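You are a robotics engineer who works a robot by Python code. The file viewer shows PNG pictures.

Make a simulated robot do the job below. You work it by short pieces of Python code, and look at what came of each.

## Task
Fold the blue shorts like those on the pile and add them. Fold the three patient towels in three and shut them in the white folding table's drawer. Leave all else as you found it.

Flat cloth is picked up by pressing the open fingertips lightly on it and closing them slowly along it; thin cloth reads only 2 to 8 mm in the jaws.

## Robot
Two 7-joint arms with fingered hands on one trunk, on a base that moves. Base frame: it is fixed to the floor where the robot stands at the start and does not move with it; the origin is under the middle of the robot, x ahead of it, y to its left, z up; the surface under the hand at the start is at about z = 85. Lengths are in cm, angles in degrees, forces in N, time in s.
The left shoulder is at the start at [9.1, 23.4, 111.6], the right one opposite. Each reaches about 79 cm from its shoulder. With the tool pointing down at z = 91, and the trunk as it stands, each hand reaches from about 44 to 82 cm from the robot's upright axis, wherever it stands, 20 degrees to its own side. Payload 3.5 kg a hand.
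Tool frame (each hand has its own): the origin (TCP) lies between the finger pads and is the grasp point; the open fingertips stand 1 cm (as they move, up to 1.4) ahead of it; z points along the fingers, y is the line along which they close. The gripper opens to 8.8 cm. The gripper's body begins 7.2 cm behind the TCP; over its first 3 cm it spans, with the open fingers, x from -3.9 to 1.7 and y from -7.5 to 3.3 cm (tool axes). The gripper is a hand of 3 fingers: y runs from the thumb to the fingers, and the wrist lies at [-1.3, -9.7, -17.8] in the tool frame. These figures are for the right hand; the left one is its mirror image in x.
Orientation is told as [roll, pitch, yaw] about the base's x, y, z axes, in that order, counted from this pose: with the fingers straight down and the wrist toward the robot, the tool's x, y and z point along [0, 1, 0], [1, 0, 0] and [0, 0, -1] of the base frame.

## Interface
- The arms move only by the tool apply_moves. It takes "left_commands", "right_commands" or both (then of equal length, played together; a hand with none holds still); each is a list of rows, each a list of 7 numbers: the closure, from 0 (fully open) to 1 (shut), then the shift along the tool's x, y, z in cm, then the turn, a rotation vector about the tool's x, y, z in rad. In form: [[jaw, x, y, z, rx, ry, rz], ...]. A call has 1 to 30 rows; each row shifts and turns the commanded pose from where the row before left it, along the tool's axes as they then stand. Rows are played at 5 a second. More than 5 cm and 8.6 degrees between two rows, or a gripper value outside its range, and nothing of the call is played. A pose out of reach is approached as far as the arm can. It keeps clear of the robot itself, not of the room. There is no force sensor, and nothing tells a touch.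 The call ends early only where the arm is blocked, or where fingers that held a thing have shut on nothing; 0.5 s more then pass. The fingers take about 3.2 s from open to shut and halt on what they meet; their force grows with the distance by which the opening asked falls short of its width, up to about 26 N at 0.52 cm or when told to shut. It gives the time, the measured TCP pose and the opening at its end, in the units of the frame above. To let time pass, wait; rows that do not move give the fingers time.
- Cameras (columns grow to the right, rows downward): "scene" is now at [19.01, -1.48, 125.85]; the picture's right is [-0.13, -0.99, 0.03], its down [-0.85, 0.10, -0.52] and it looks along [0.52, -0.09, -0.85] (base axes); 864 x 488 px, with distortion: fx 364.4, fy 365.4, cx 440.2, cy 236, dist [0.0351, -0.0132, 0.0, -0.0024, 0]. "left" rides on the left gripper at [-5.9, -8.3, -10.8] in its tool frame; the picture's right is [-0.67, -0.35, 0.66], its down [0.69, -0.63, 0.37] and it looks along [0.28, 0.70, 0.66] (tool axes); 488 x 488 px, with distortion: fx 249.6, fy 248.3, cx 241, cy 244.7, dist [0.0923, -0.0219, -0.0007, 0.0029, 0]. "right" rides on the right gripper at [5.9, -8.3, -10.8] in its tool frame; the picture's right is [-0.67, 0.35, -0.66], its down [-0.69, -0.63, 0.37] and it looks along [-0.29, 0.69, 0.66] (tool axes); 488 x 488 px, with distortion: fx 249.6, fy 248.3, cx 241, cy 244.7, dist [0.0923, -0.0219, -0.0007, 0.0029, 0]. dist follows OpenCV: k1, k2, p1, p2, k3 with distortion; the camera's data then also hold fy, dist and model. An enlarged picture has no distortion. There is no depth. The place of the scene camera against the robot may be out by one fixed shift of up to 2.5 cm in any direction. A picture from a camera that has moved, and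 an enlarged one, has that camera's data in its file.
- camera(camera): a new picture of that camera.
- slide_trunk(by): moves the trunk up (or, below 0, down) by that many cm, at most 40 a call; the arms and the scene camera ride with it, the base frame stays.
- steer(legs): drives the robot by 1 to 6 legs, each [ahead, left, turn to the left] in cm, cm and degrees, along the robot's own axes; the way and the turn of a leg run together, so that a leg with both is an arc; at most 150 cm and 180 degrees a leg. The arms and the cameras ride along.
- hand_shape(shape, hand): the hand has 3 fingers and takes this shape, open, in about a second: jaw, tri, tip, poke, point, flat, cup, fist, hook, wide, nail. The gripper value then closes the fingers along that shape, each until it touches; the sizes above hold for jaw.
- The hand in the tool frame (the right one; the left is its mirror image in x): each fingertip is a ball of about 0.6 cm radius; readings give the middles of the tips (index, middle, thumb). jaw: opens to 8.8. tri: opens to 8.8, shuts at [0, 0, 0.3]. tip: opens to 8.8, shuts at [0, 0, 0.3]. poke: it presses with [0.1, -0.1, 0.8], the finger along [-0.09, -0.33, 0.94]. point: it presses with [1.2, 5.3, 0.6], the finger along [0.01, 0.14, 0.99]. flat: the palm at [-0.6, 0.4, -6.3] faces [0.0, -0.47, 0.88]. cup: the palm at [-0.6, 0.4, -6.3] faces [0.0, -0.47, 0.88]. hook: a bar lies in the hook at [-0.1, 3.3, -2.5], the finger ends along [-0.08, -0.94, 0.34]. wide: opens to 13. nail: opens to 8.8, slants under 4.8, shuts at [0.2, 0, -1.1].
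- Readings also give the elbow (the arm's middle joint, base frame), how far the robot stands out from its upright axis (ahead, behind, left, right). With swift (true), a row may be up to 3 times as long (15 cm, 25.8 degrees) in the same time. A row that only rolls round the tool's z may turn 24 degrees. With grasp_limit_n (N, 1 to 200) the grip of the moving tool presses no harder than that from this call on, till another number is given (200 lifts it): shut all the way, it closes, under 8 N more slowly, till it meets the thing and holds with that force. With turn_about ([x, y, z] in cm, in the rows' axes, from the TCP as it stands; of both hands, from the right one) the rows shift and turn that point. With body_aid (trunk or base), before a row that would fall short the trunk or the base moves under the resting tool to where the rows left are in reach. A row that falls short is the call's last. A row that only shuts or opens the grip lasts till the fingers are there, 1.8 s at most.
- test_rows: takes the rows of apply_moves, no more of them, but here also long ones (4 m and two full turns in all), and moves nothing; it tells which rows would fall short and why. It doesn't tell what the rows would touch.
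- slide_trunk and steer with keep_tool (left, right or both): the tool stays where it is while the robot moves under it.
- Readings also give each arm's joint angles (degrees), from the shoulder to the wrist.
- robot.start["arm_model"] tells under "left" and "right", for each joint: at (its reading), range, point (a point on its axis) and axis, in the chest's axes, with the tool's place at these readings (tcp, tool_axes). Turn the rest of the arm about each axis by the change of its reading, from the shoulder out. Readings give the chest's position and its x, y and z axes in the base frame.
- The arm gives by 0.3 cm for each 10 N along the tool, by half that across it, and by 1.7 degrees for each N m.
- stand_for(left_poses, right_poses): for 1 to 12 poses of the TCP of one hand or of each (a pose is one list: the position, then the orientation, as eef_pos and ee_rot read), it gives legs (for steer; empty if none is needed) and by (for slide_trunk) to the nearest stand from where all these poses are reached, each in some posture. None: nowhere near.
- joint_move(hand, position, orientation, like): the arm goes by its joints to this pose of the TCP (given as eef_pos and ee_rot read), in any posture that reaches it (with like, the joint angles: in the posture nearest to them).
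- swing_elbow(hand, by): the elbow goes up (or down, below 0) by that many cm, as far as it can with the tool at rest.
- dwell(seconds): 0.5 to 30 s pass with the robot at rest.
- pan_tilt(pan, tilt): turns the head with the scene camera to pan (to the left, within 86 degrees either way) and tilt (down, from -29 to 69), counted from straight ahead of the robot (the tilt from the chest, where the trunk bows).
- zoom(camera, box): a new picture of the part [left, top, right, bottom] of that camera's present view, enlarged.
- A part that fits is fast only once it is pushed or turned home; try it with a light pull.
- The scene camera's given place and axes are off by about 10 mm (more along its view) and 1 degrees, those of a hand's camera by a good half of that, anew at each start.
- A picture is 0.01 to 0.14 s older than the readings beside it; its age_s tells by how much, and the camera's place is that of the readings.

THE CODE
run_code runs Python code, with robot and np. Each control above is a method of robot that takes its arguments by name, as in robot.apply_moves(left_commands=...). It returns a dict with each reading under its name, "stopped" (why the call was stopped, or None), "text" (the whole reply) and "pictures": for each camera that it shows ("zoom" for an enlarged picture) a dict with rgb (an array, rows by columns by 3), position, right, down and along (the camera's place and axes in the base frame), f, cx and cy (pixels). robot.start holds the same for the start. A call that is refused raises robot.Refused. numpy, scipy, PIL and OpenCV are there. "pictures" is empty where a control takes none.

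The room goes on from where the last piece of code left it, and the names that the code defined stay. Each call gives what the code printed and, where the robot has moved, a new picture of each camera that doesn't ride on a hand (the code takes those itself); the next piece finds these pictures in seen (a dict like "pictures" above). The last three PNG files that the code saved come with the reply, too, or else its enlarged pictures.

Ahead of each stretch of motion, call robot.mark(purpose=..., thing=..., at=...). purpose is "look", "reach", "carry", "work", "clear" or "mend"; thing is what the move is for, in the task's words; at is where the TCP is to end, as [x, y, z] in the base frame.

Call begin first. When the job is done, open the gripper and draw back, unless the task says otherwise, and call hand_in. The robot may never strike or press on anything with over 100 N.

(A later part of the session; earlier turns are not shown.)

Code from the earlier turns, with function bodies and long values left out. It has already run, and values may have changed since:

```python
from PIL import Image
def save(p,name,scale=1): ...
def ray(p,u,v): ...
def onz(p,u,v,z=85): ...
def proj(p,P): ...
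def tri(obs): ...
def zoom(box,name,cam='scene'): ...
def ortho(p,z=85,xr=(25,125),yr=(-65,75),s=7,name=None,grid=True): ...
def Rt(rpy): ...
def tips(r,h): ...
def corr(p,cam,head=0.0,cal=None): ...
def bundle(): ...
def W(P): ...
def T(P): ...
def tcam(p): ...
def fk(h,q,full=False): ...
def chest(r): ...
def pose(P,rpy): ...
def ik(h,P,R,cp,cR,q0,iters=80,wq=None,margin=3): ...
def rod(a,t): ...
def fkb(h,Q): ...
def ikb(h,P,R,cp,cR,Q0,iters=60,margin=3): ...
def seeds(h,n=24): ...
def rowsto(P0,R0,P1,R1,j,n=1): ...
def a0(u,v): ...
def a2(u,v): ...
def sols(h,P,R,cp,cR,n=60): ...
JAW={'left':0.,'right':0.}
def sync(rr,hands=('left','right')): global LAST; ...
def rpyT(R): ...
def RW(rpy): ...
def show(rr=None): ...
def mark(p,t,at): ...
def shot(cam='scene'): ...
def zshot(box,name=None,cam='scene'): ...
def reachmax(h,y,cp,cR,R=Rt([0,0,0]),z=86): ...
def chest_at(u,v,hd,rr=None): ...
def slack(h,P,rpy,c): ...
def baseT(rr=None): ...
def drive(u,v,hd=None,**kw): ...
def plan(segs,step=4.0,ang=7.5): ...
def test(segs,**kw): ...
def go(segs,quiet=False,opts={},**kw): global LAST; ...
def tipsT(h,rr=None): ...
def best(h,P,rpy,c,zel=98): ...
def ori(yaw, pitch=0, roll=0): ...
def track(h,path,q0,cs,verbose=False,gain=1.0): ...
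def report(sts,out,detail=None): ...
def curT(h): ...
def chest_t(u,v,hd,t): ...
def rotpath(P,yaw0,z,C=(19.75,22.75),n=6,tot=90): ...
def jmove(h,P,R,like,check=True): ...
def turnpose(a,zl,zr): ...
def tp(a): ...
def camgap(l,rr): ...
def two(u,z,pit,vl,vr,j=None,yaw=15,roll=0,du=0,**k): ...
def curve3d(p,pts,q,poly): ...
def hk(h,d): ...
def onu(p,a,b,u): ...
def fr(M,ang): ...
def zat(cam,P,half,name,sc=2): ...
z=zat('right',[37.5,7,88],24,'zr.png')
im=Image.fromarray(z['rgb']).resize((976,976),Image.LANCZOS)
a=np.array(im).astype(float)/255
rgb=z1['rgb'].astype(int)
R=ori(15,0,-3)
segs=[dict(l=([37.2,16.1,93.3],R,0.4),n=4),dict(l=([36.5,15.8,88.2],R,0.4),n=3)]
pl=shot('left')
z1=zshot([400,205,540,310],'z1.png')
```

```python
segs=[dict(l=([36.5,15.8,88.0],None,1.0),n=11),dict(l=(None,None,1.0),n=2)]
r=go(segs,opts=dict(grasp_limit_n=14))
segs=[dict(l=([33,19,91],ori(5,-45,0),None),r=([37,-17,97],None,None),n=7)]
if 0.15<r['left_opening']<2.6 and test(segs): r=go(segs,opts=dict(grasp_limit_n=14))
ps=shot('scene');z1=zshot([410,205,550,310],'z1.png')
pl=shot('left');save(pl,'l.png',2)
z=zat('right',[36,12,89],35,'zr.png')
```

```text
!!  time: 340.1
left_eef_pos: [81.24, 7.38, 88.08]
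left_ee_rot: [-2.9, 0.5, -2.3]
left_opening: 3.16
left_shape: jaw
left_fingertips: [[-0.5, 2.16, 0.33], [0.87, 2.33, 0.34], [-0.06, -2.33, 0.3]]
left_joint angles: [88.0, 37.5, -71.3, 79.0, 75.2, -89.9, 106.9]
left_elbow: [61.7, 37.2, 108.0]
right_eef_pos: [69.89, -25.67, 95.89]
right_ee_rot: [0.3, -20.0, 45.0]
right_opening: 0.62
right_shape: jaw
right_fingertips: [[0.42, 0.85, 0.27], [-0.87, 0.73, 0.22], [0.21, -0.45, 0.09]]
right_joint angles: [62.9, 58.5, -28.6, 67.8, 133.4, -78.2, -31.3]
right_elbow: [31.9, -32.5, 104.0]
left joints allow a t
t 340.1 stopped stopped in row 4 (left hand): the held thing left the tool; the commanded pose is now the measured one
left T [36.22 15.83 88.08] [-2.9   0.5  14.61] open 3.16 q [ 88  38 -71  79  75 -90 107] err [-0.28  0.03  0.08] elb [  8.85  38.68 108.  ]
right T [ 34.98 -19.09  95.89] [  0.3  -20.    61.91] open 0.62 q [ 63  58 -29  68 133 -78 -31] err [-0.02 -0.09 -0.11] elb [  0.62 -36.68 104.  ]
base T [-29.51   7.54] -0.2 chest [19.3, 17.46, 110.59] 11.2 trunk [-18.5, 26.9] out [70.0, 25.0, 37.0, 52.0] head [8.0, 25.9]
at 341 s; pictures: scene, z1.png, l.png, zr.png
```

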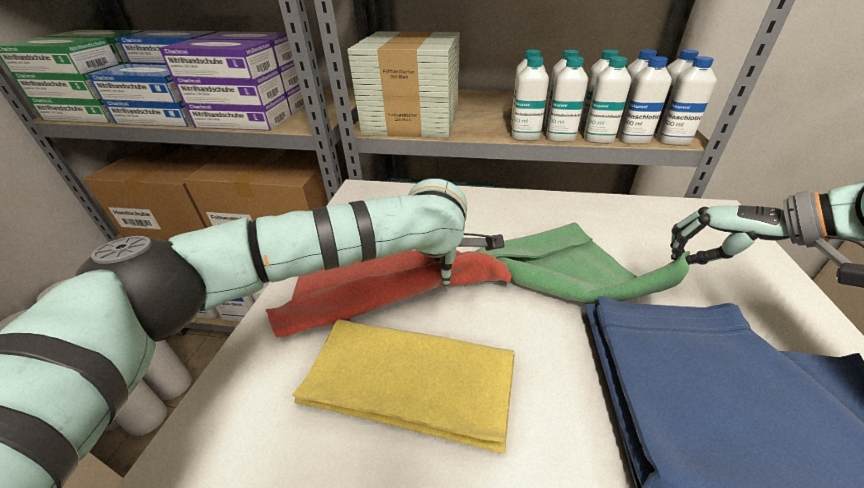

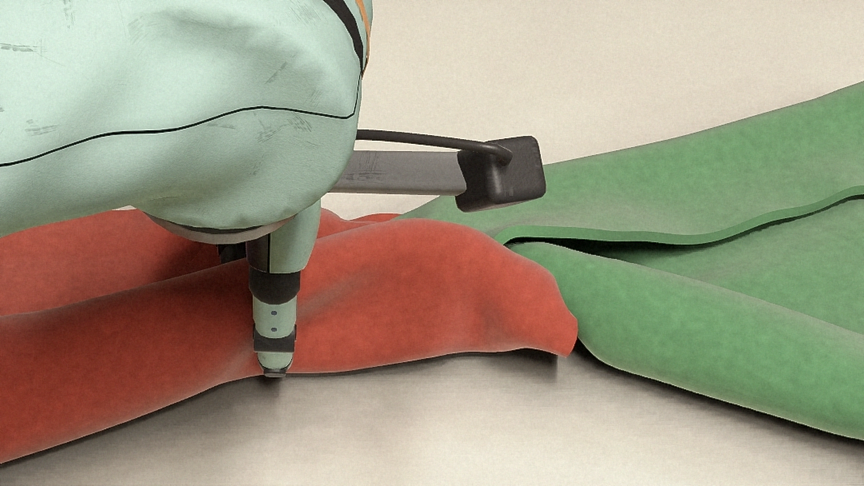

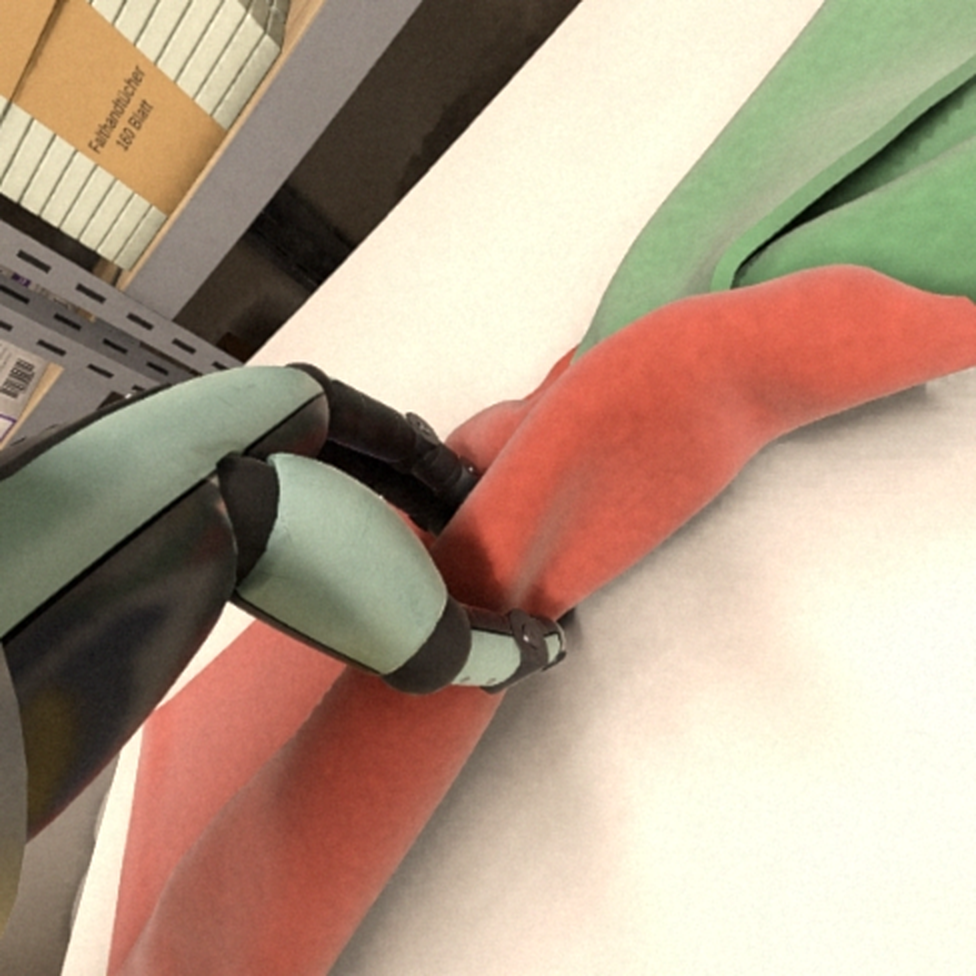

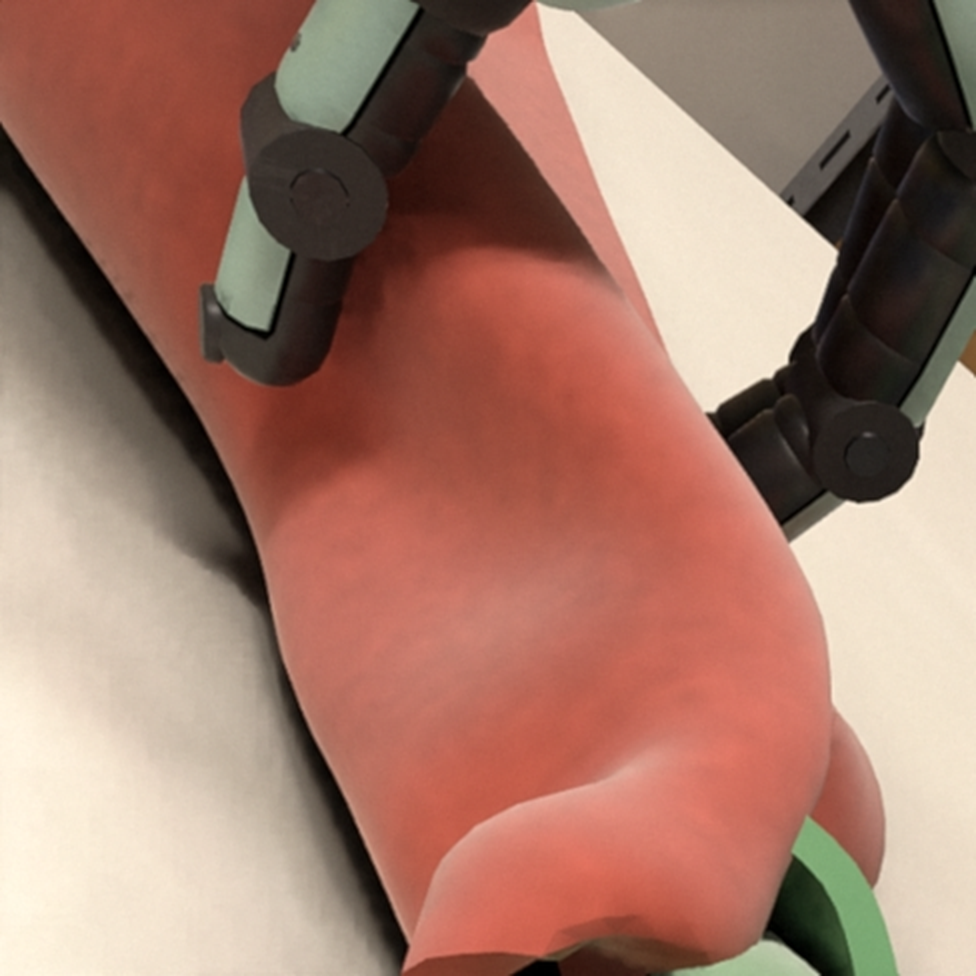

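```python
JAW['left']=0.64
segs=[dict(l=([36.4,15.8,87.9],None,1.0),n=6),dict(l=(None,None,1.0),n=2)]
r=go(segs,opts=dict(grasp_limit_n=14))
segs=[dict(l=([33,19,91],ori(5,-45,0),None),r=([37,-17,97],None,None),n=7)]
if not r['stopped'] and 0.15<r['left_opening']<2.4 and test(segs): r=go(segs,opts=dict(grasp_limit_n=14))
ps=shot('scene');z1=zshot([410,205,550,310],'z1.png')
pl=shot('left');save(pl,'l.png',2)
z=zat('right',[36,12,89],35,'zr.png')
```

```text
t 343.0 stopped None
left T [36.36 15.84 87.94] [-3.    0.5  14.61] open 1.08 q [ 88  37 -71  78  75 -90 107] err [-0.04  0.04  0.04] elb [  8.88  38.58 107.9 ]
right T [ 34.97 -19.08  95.89] [  0.3  -20.    61.91] open 0.62 q [ 63  58 -29  68 133 -78 -31] err [-0.03 -0.08 -0.11] elb [  0.62 -36.68 104.  ]
base T [-29.51   7.54] -0.2 chest [19.3, 17.46, 110.59] 11.2 trunk [-18.5, 26.9] out [70.0, 25.0, 37.0, 52.0] head [8.0, 25.9]
7 rows: every row is in reach
t 345.5 stopped None
left T [33.   19.06 90.99] [ -0.4  -45.1    5.41] open 0.9 q [  77   48  -81  110   20 -100  134] err [ 0.    0.06 -0.01] elb [  5.46  45.38 104.3 ]
right T [ 36.93 -16.99  96.95] [  0.3  -20.    61.91] open 0.62 q [ 68  55 -30  63 132 -79 -30] err [-0.07  0.01 -0.05] elb [  2.6  -34.61 104.7 ]
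base T [-29.51   7.54] -0.2 chest [19.31, 17.49, 110.55] 11.3 trunk [-18.5, 26.9] out [69.0, 25.0, 44.0, 50.0] head [8.0, 25.9]
at 345 s; pictures: scene, z1.png, l.png, zr.png
```

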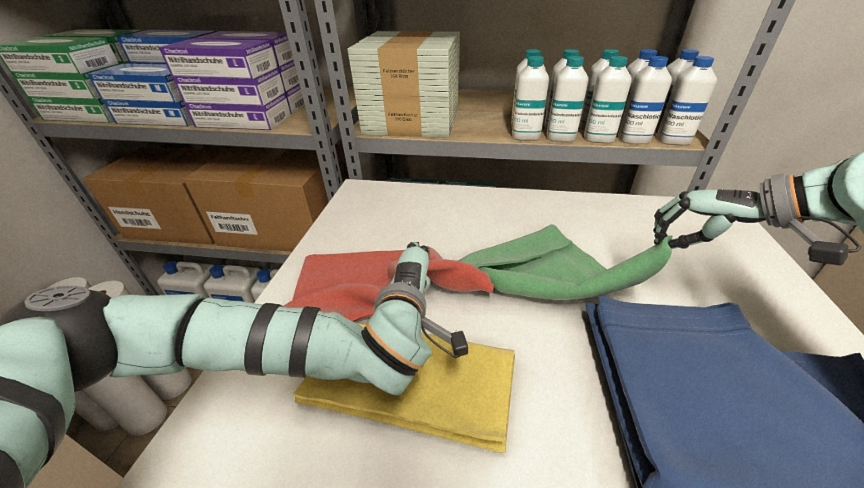

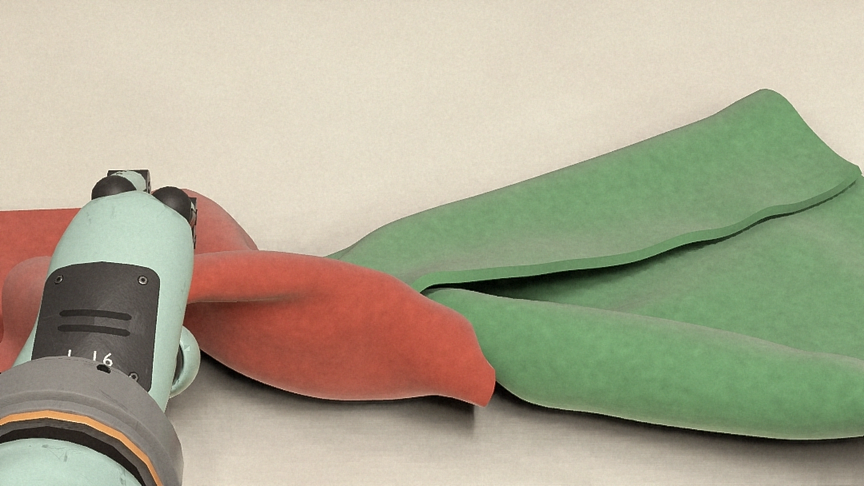

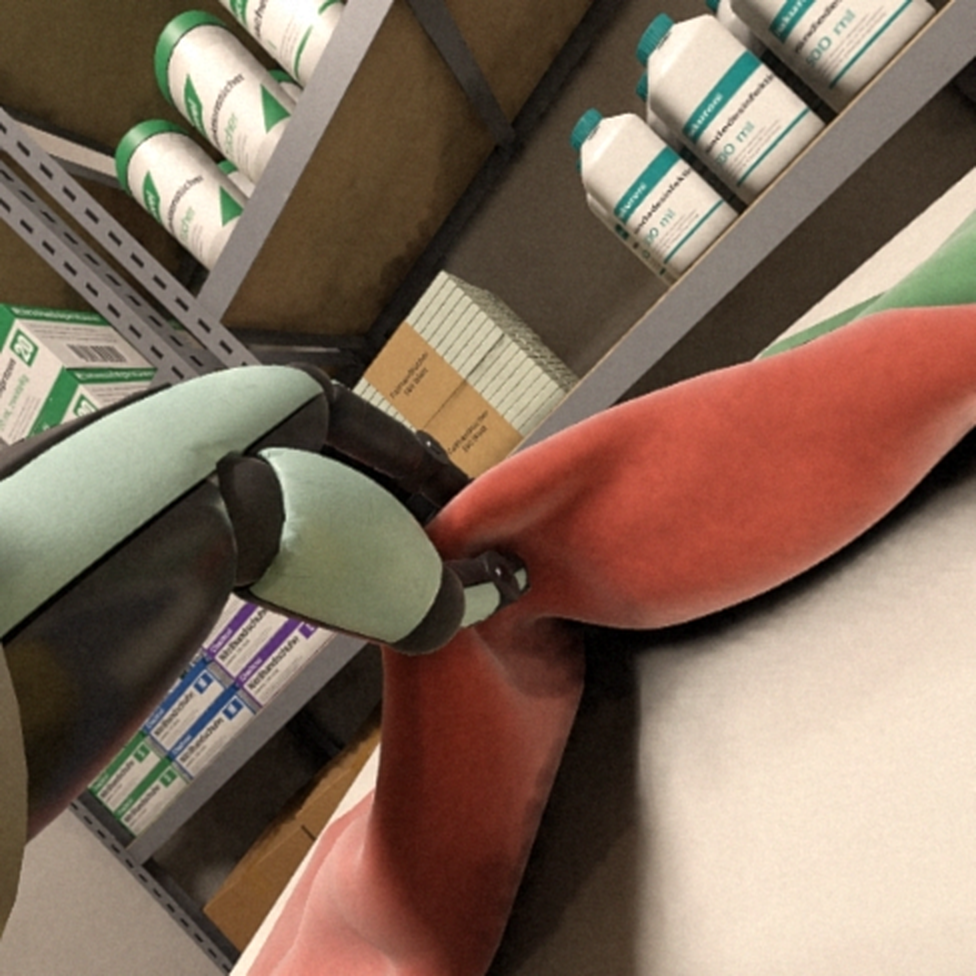

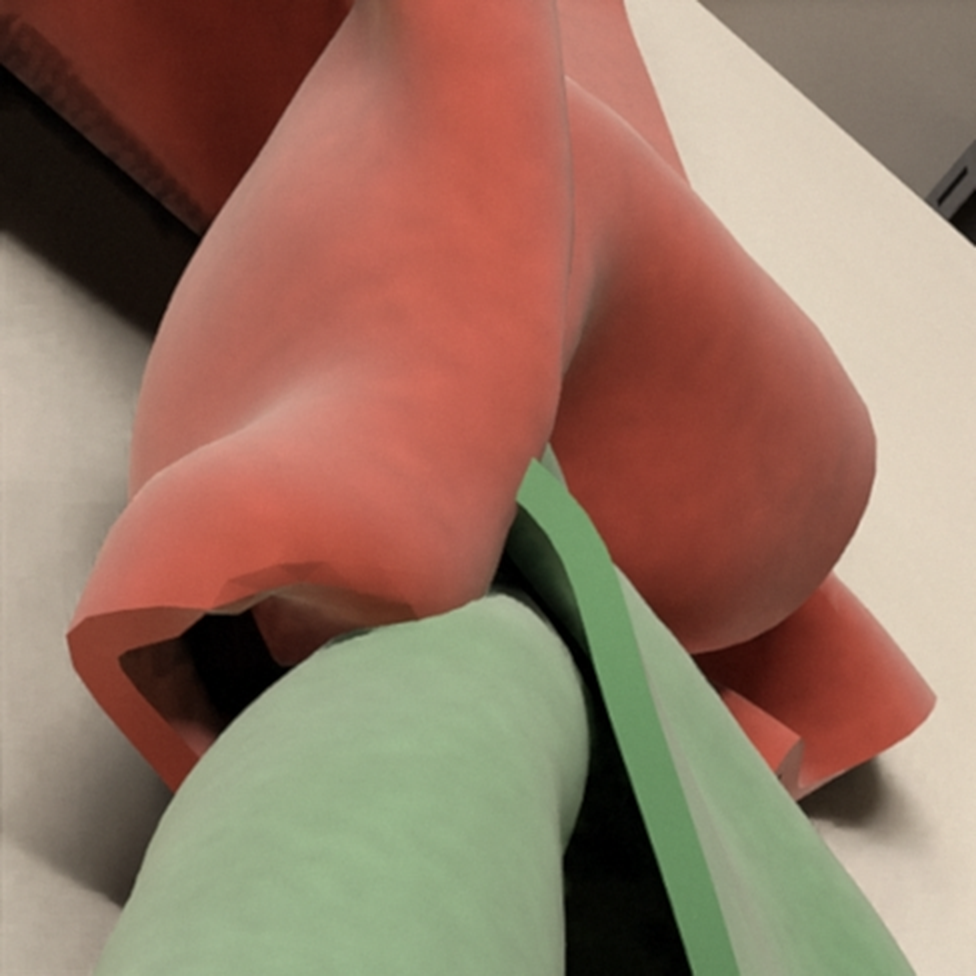

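```python
mark('mend','red patient towel',[33,20,101])
for tgt in [([33,20,101],ori(-75,-15,-15)),([32,20,101],ori(-75,-15,-5)),([31,20,101],ori(-70,-15,0))]:
    segs=[dict(l=([34,20,97],ori(-20,-28,-3),None),r=([38,-15,95],ori(60,-22),None),n=4),dict(l=(*tgt,None),r=([40,-12,93],ori(58,-22),None),n=7)]
    if test(segs): r=go(segs,opts=dict(grasp_limit_n=14));break
ps=shot('scene');z1=zat('scene',np.array(tgt[0])+[-5,-2,-2],60,'z1.png',1)
pl=shot('left');save(pl,'l.png',2)
z=zat('right',np.array(tgt[0])+[-5,-2,-2],50,'zr.png')
```

```text
14 rows: every row is in reach
t 348.7 stopped None
left T [ 33.12  20.09 101.04] [-14.9  -15.   -75.19] open 0.87 q [ 119   45 -133   53   -4   82   76] err [0.12 0.09 0.04] elb [  7.06  39.07 122.3 ]
right T [ 39.97 -11.94  92.92] [  0.2  -22.2   58.21] open 0.62 q [ 68  47 -33  59 123 -68 -33] err [-0.03  0.06 -0.08] elb [  4.3  -31.27 102.4 ]
base T [-29.51   7.54] -0.2 chest [19.41, 17.5, 110.59] 11.3 trunk [-18.5, 26.9] out [72.0, 25.0, 38.0, 46.0] head [8.0, 25.9]
at 349 s; pictures: scene, z1.png, l.png, zr.png
```

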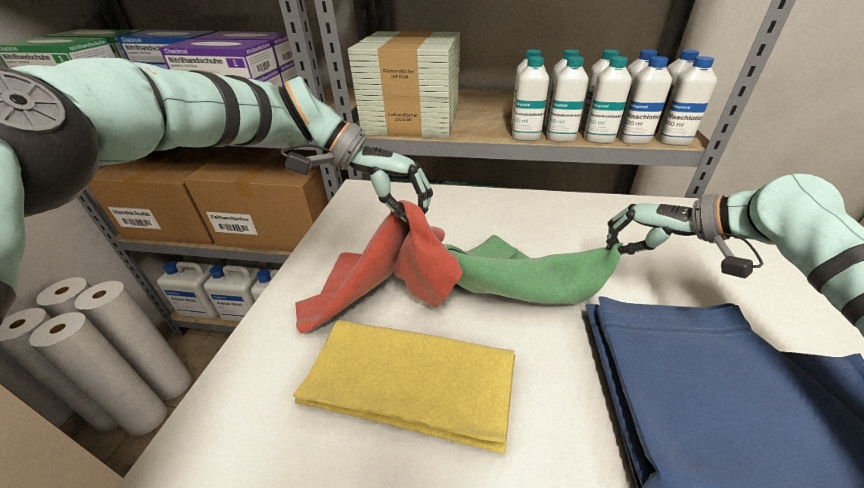

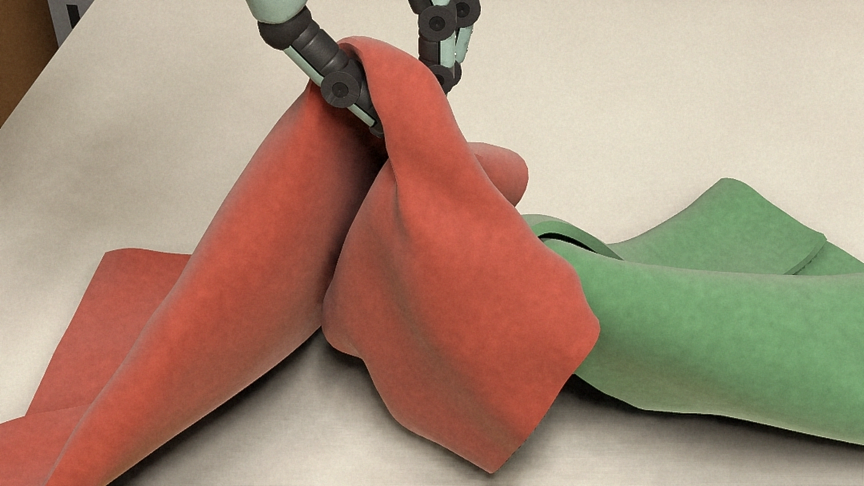

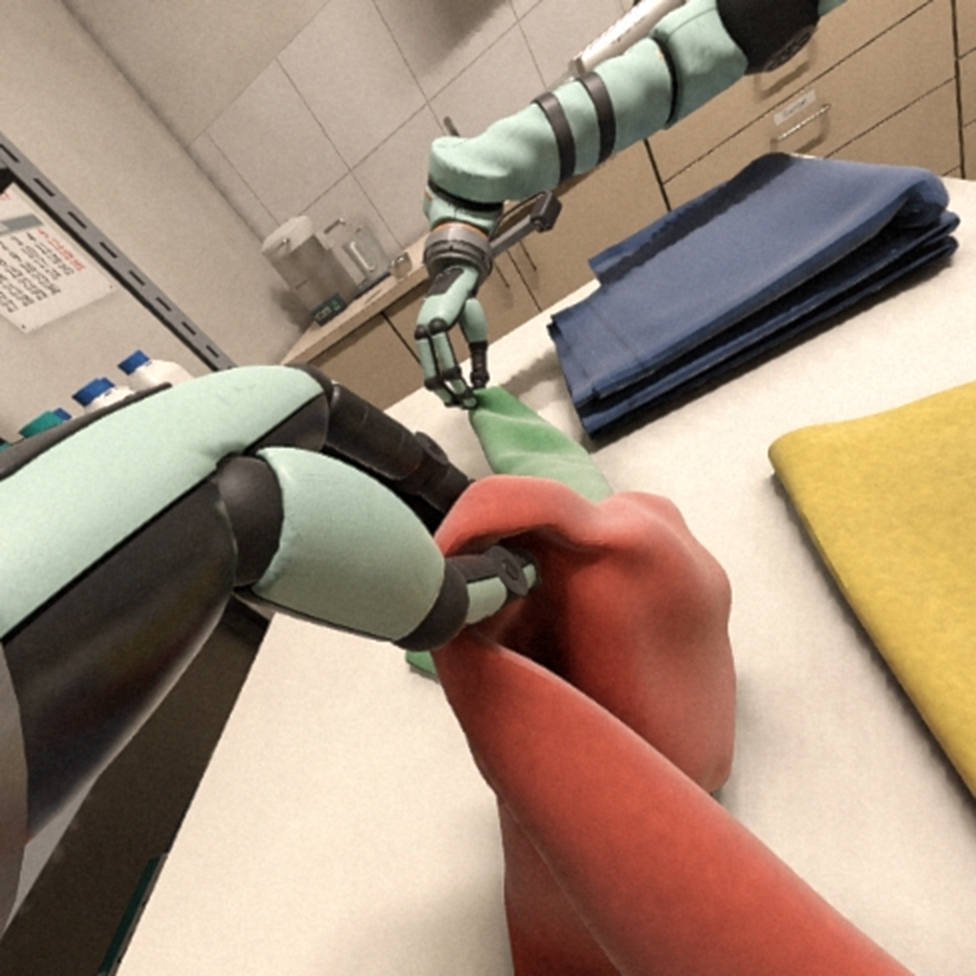

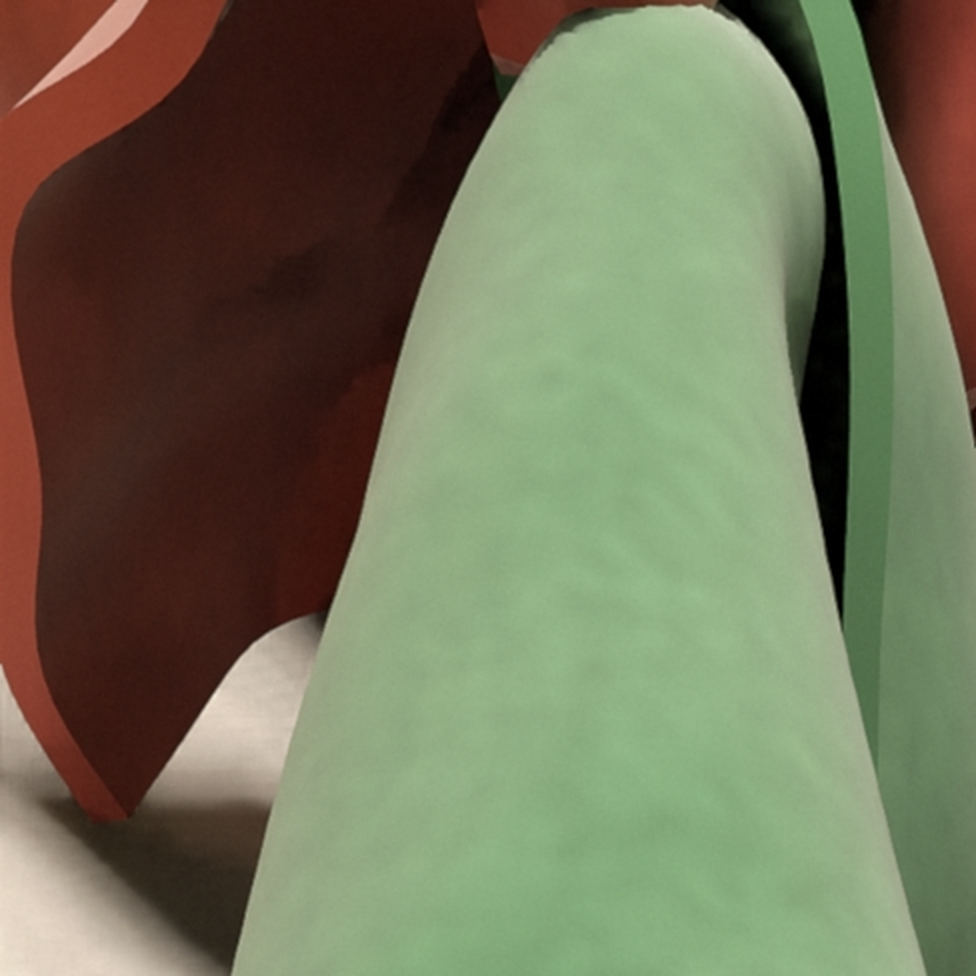

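```python
pr=shot('right');save(pr,'r.png',2)
def gam(z,name,g=0.55,S=976):
    im=Image.fromarray(z['rgb']);im=im.resize((S,int(S*im.height/im.width)),Image.LANCZOS)
    a=np.array(im).astype(float)/255;Image.fromarray((a**g*255).astype(np.uint8)).save(name)
z=zat('right',[35,14.5,93.5],45,'zr.png');gam(z,'zr.png')
```

```text
at 349 s; pictures: r.png, zr.png
```

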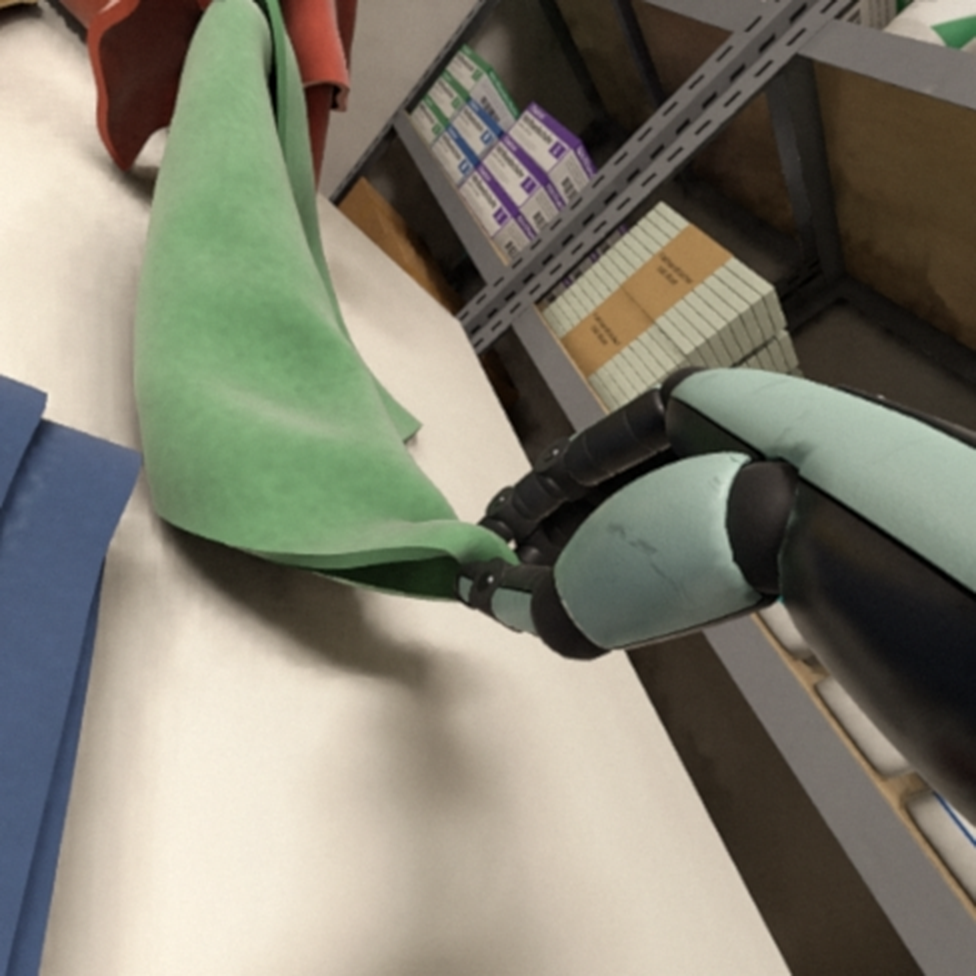

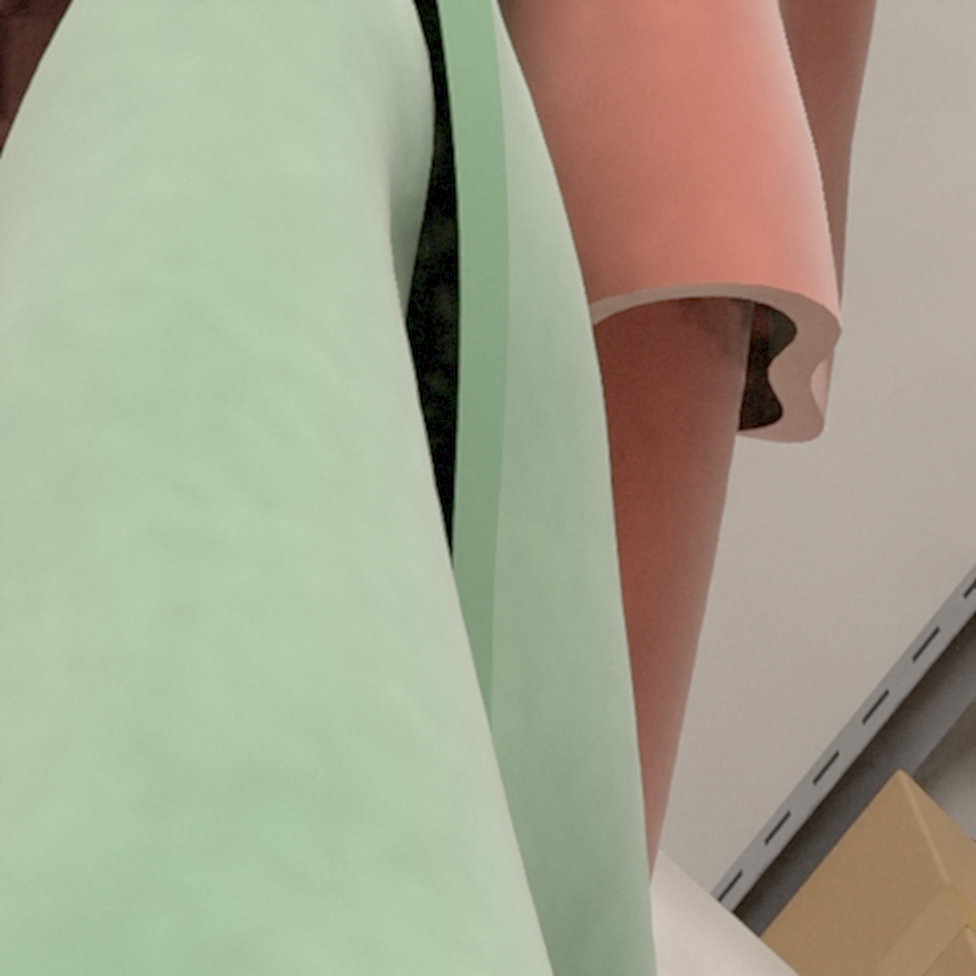

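```python
mark('look','link of the red and green towels',[41,-8,90])
segs=[dict(r=([41,-8,90],ori(62,-42),None),n=4)]
if test(segs): r=go(segs,opts=dict(grasp_limit_n=14))
pr=shot('right');save(pr,'r.png',2)
z=zat('right',[35,14.5,93.5],45,'zr.png');gam(z,'zr.png')
```

```text
4 rows: every row is in reach
t 350.5 stopped None
left T [ 33.03  20.12 101.02] [-14.9  -15.1  -75.09] open 0.87 q [ 119   46 -133   53   -4   82   76] err [0.03 0.12 0.02] elb [  7.06  39.07 122.3 ]
right T [40.95 -7.91 89.84] [  0.1  -42.    61.81] open 0.65 q [ 61  34 -19  50 134 -66 -59] err [-0.05  0.09 -0.16] elb [  3.91 -27.21  96.8 ]
base T [-29.51   7.54] -0.2 chest [19.35, 17.52, 110.6] 11.3 trunk [-18.5, 26.9] out [73.0, 25.0, 38.0, 42.0] head [8.0, 25.9]
at 350 s; pictures: scene, r.png, zr.png
```

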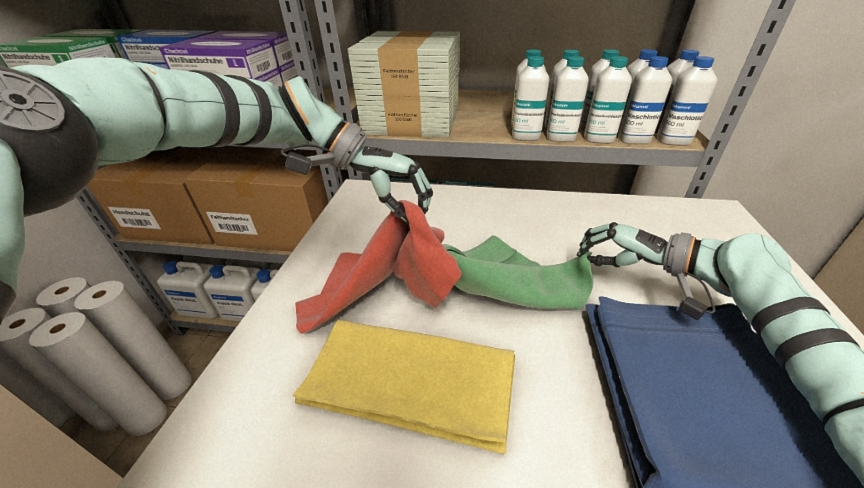

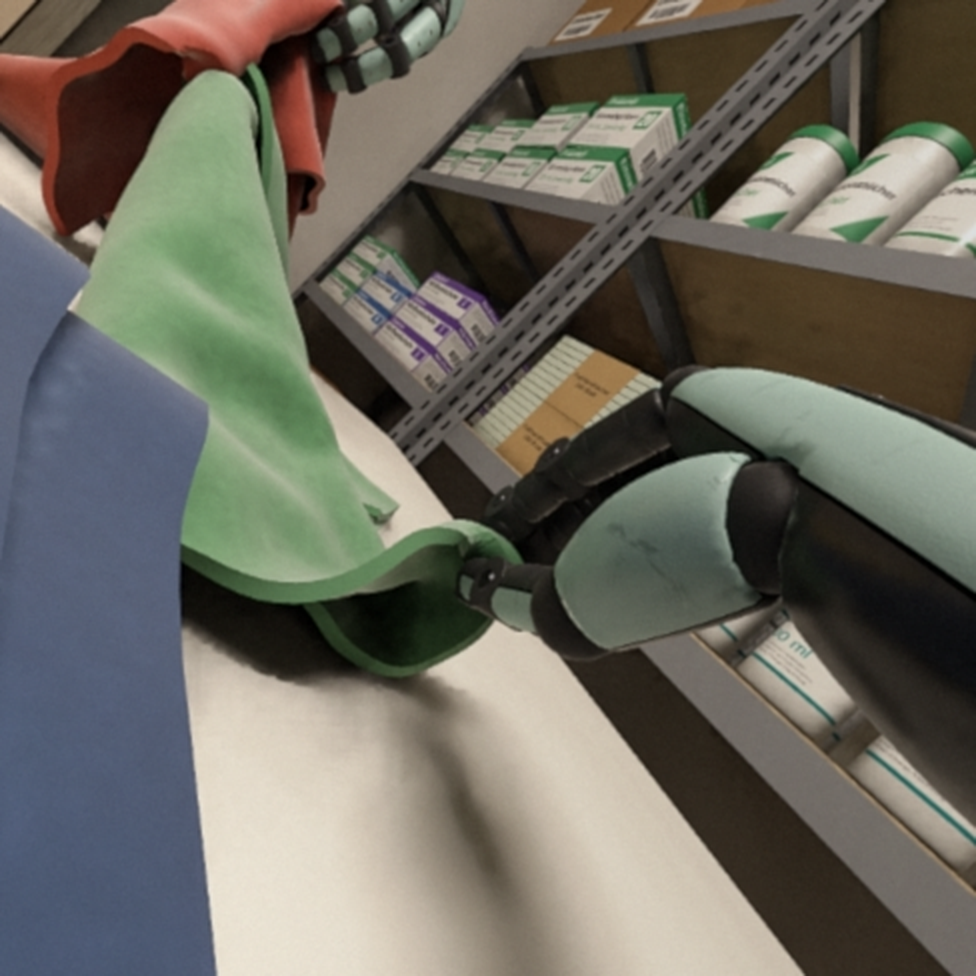

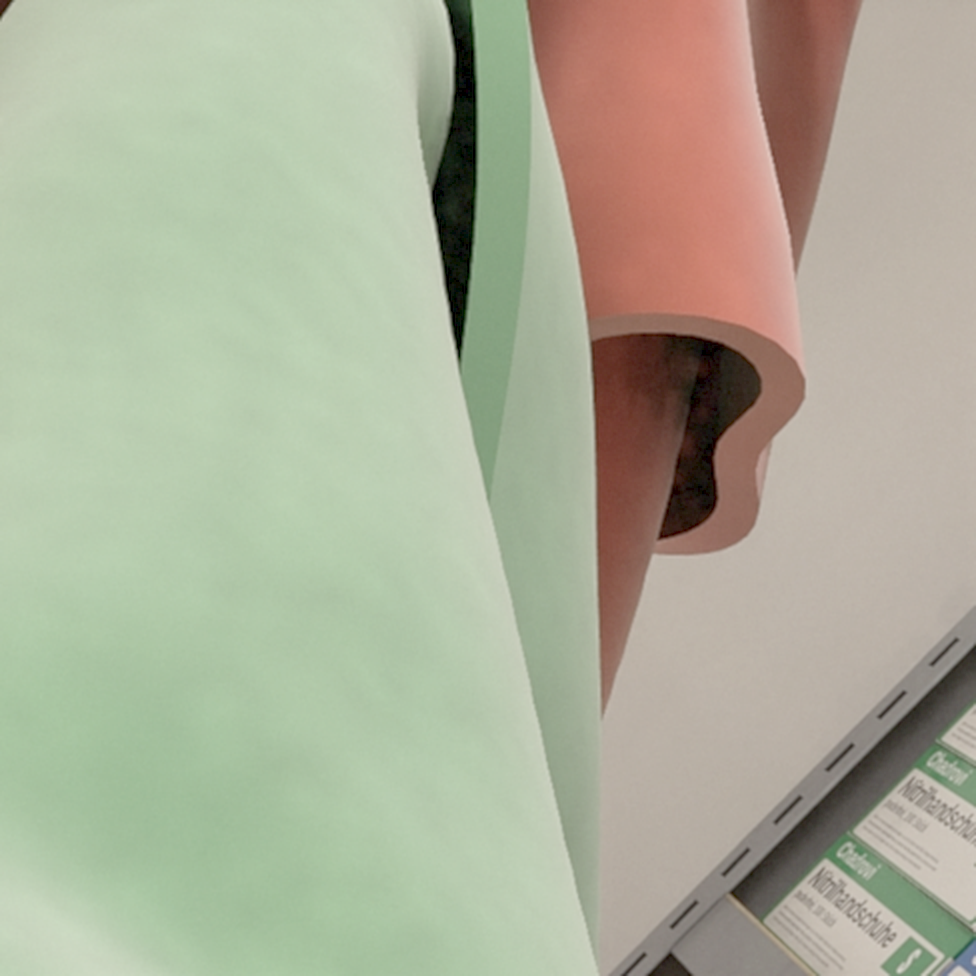

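```python
z=zshot([68,0,150,82],None,'right');gam(z,'zr.png')
```

```text
at 350 s; pictures: zr.png
```

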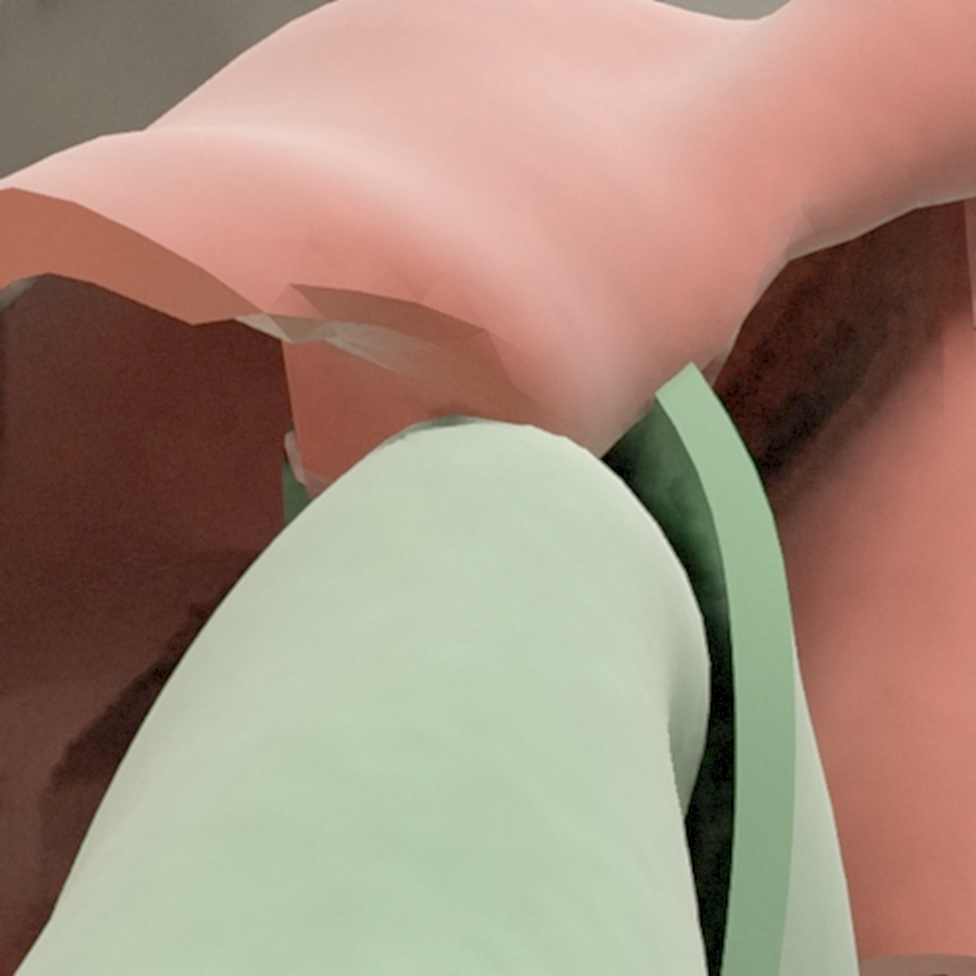

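```python
mark('mend','green patient towel',[35,4,98])
segs=[dict(l=([33,21,100],ori(-60,-15,-10),None),r=([42,-11,88.5],ori(55,-15),None),n=4),
      dict(r=([42,-11,88],None,0.6),n=4),
      dict(l=([33.5,21,98],ori(-40,-15,-8),None),r=([41,-10,94],ori(45,-12),0.5),n=3),
      dict(l=([34,21,96],ori(-25,-15,-8),None),r=([36,2,98],ori(20,-8),0.4),n=4)]
if test(segs): r=go(segs,opts=dict(grasp_limit_n=14))
ps=shot('scene');z1=zshot([400,195,560,315],'z1.png')
pr=shot('right');save(pr,'r.png',2)
pl=shot('left');save(pl,'l.png',2)
```

```text
15 rows: every row is in reach
t 354.6 stopped None
left T [33.99 21.   95.97] [ -7.9  -15.1  -25.29] open 0.71 q [ 130   57 -136   98   22   -6  120] err [-0.01 -0.   -0.03] elb [  2.97  43.26 127.2 ]
right T [35.94  2.03 97.93] [ 0.1  -8.   19.91] open 5.27 q [ 89  44 -60  87  77 -76  67] err [-0.06  0.03 -0.07] elb [  8.07 -26.47 110.4 ]
base T [-29.51   7.54] -0.2 chest [19.31, 17.57, 110.64] 11.2 trunk [-18.5, 26.9] out [71.0, 25.0, 43.0, 41.0] head [8.0, 25.9]
at 355 s; pictures: scene, z1.png, r.png, l.png
```

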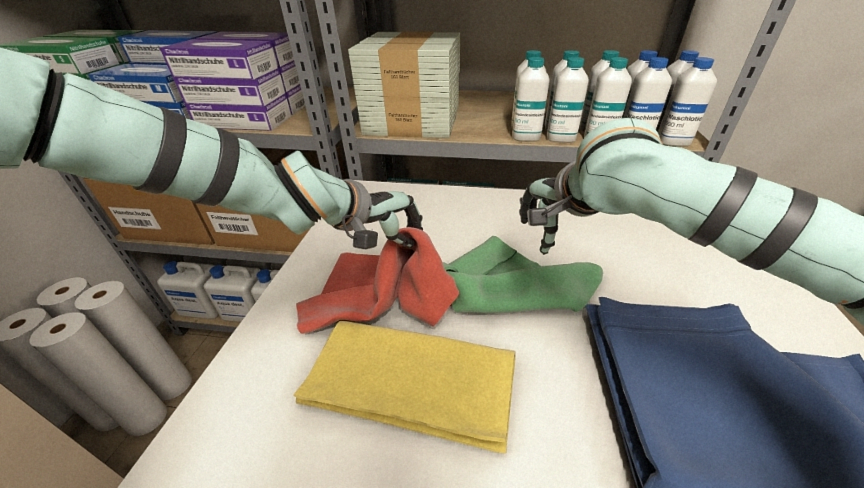

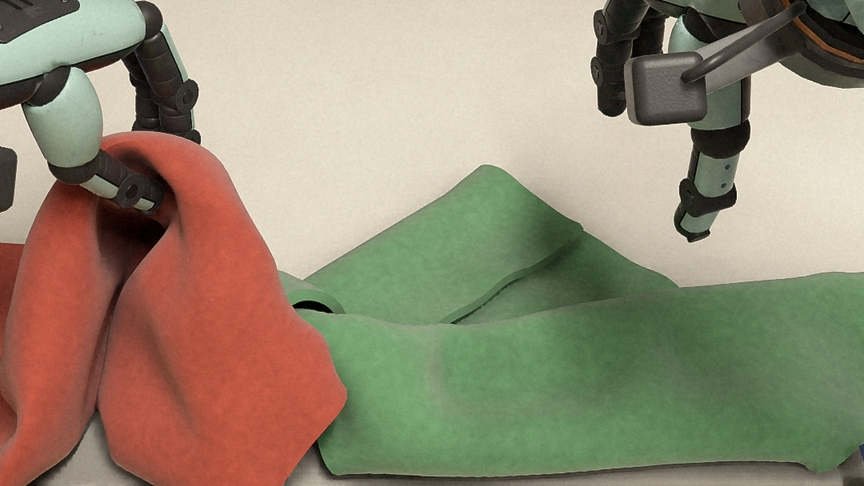

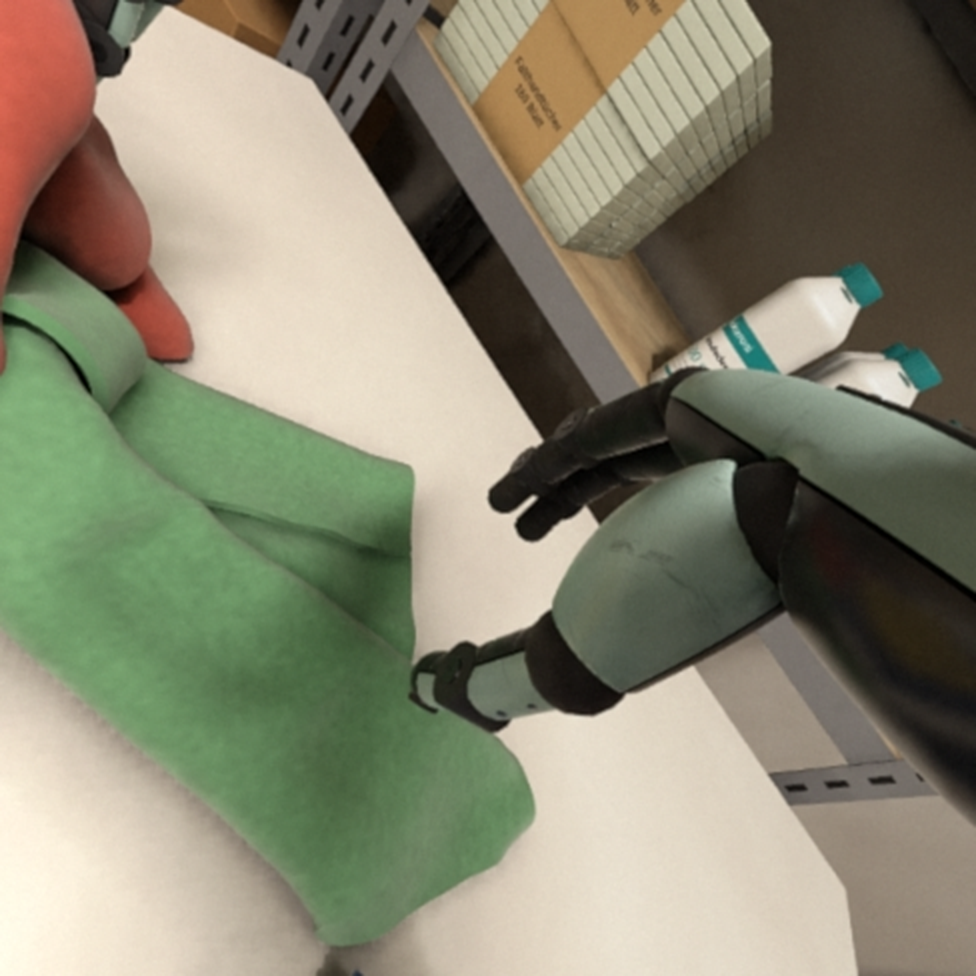

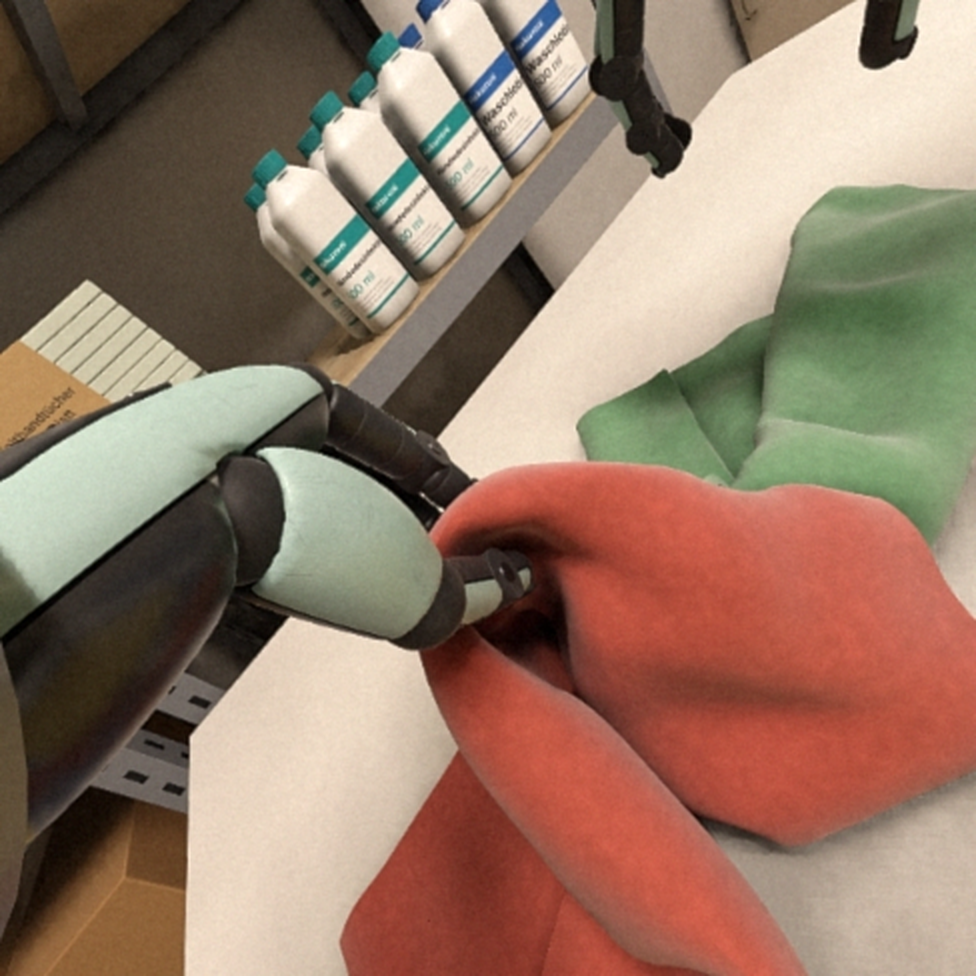

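```python
print(np.round(curve3d(pr,[(8,162),(25,172),(45,196),(70,228),(100,251),(140,285)],z1,[(295,309),(350,316),(400,323),(450,324),(520,318),(600,303),(680,288)]),1))
print(np.round(curve3d(pl,[(367,243),(378,222),(381,200),(386,160)],z1,[(295,309),(350,316),(400,323),(450,324),(520,318),(600,303),(680,288)]),1))
for uv in [(335,473),(450,476),(600,470)]: print(onz(z1,*uv,85.5))
ortho(pr,89,(25,52),(-12,22),28,'o.png')
```

```text
[[32.4 15.3 91.6  0. ]
 [33.2 15.1 90.9  0. ]
 [33.6 13.7 90.4  0. ]
 [34.  11.4 89.8  0. ]
 [35.7  9.7 88.4  0. ]
 [37.3  6.  87.8  0. ]]
[[33.2 13.6 90.8  0. ]
 [34.5 10.8 89.5  0. ]
 [36.5  7.4 88.1  0. ]
 [39.4  1.5 87.6  0. ]]
[29.71 13.43 85.5 ]
[30.13  8.92 85.5 ]
[31.2   3.09 85.5 ]
at 355 s; pictures: o.png
```

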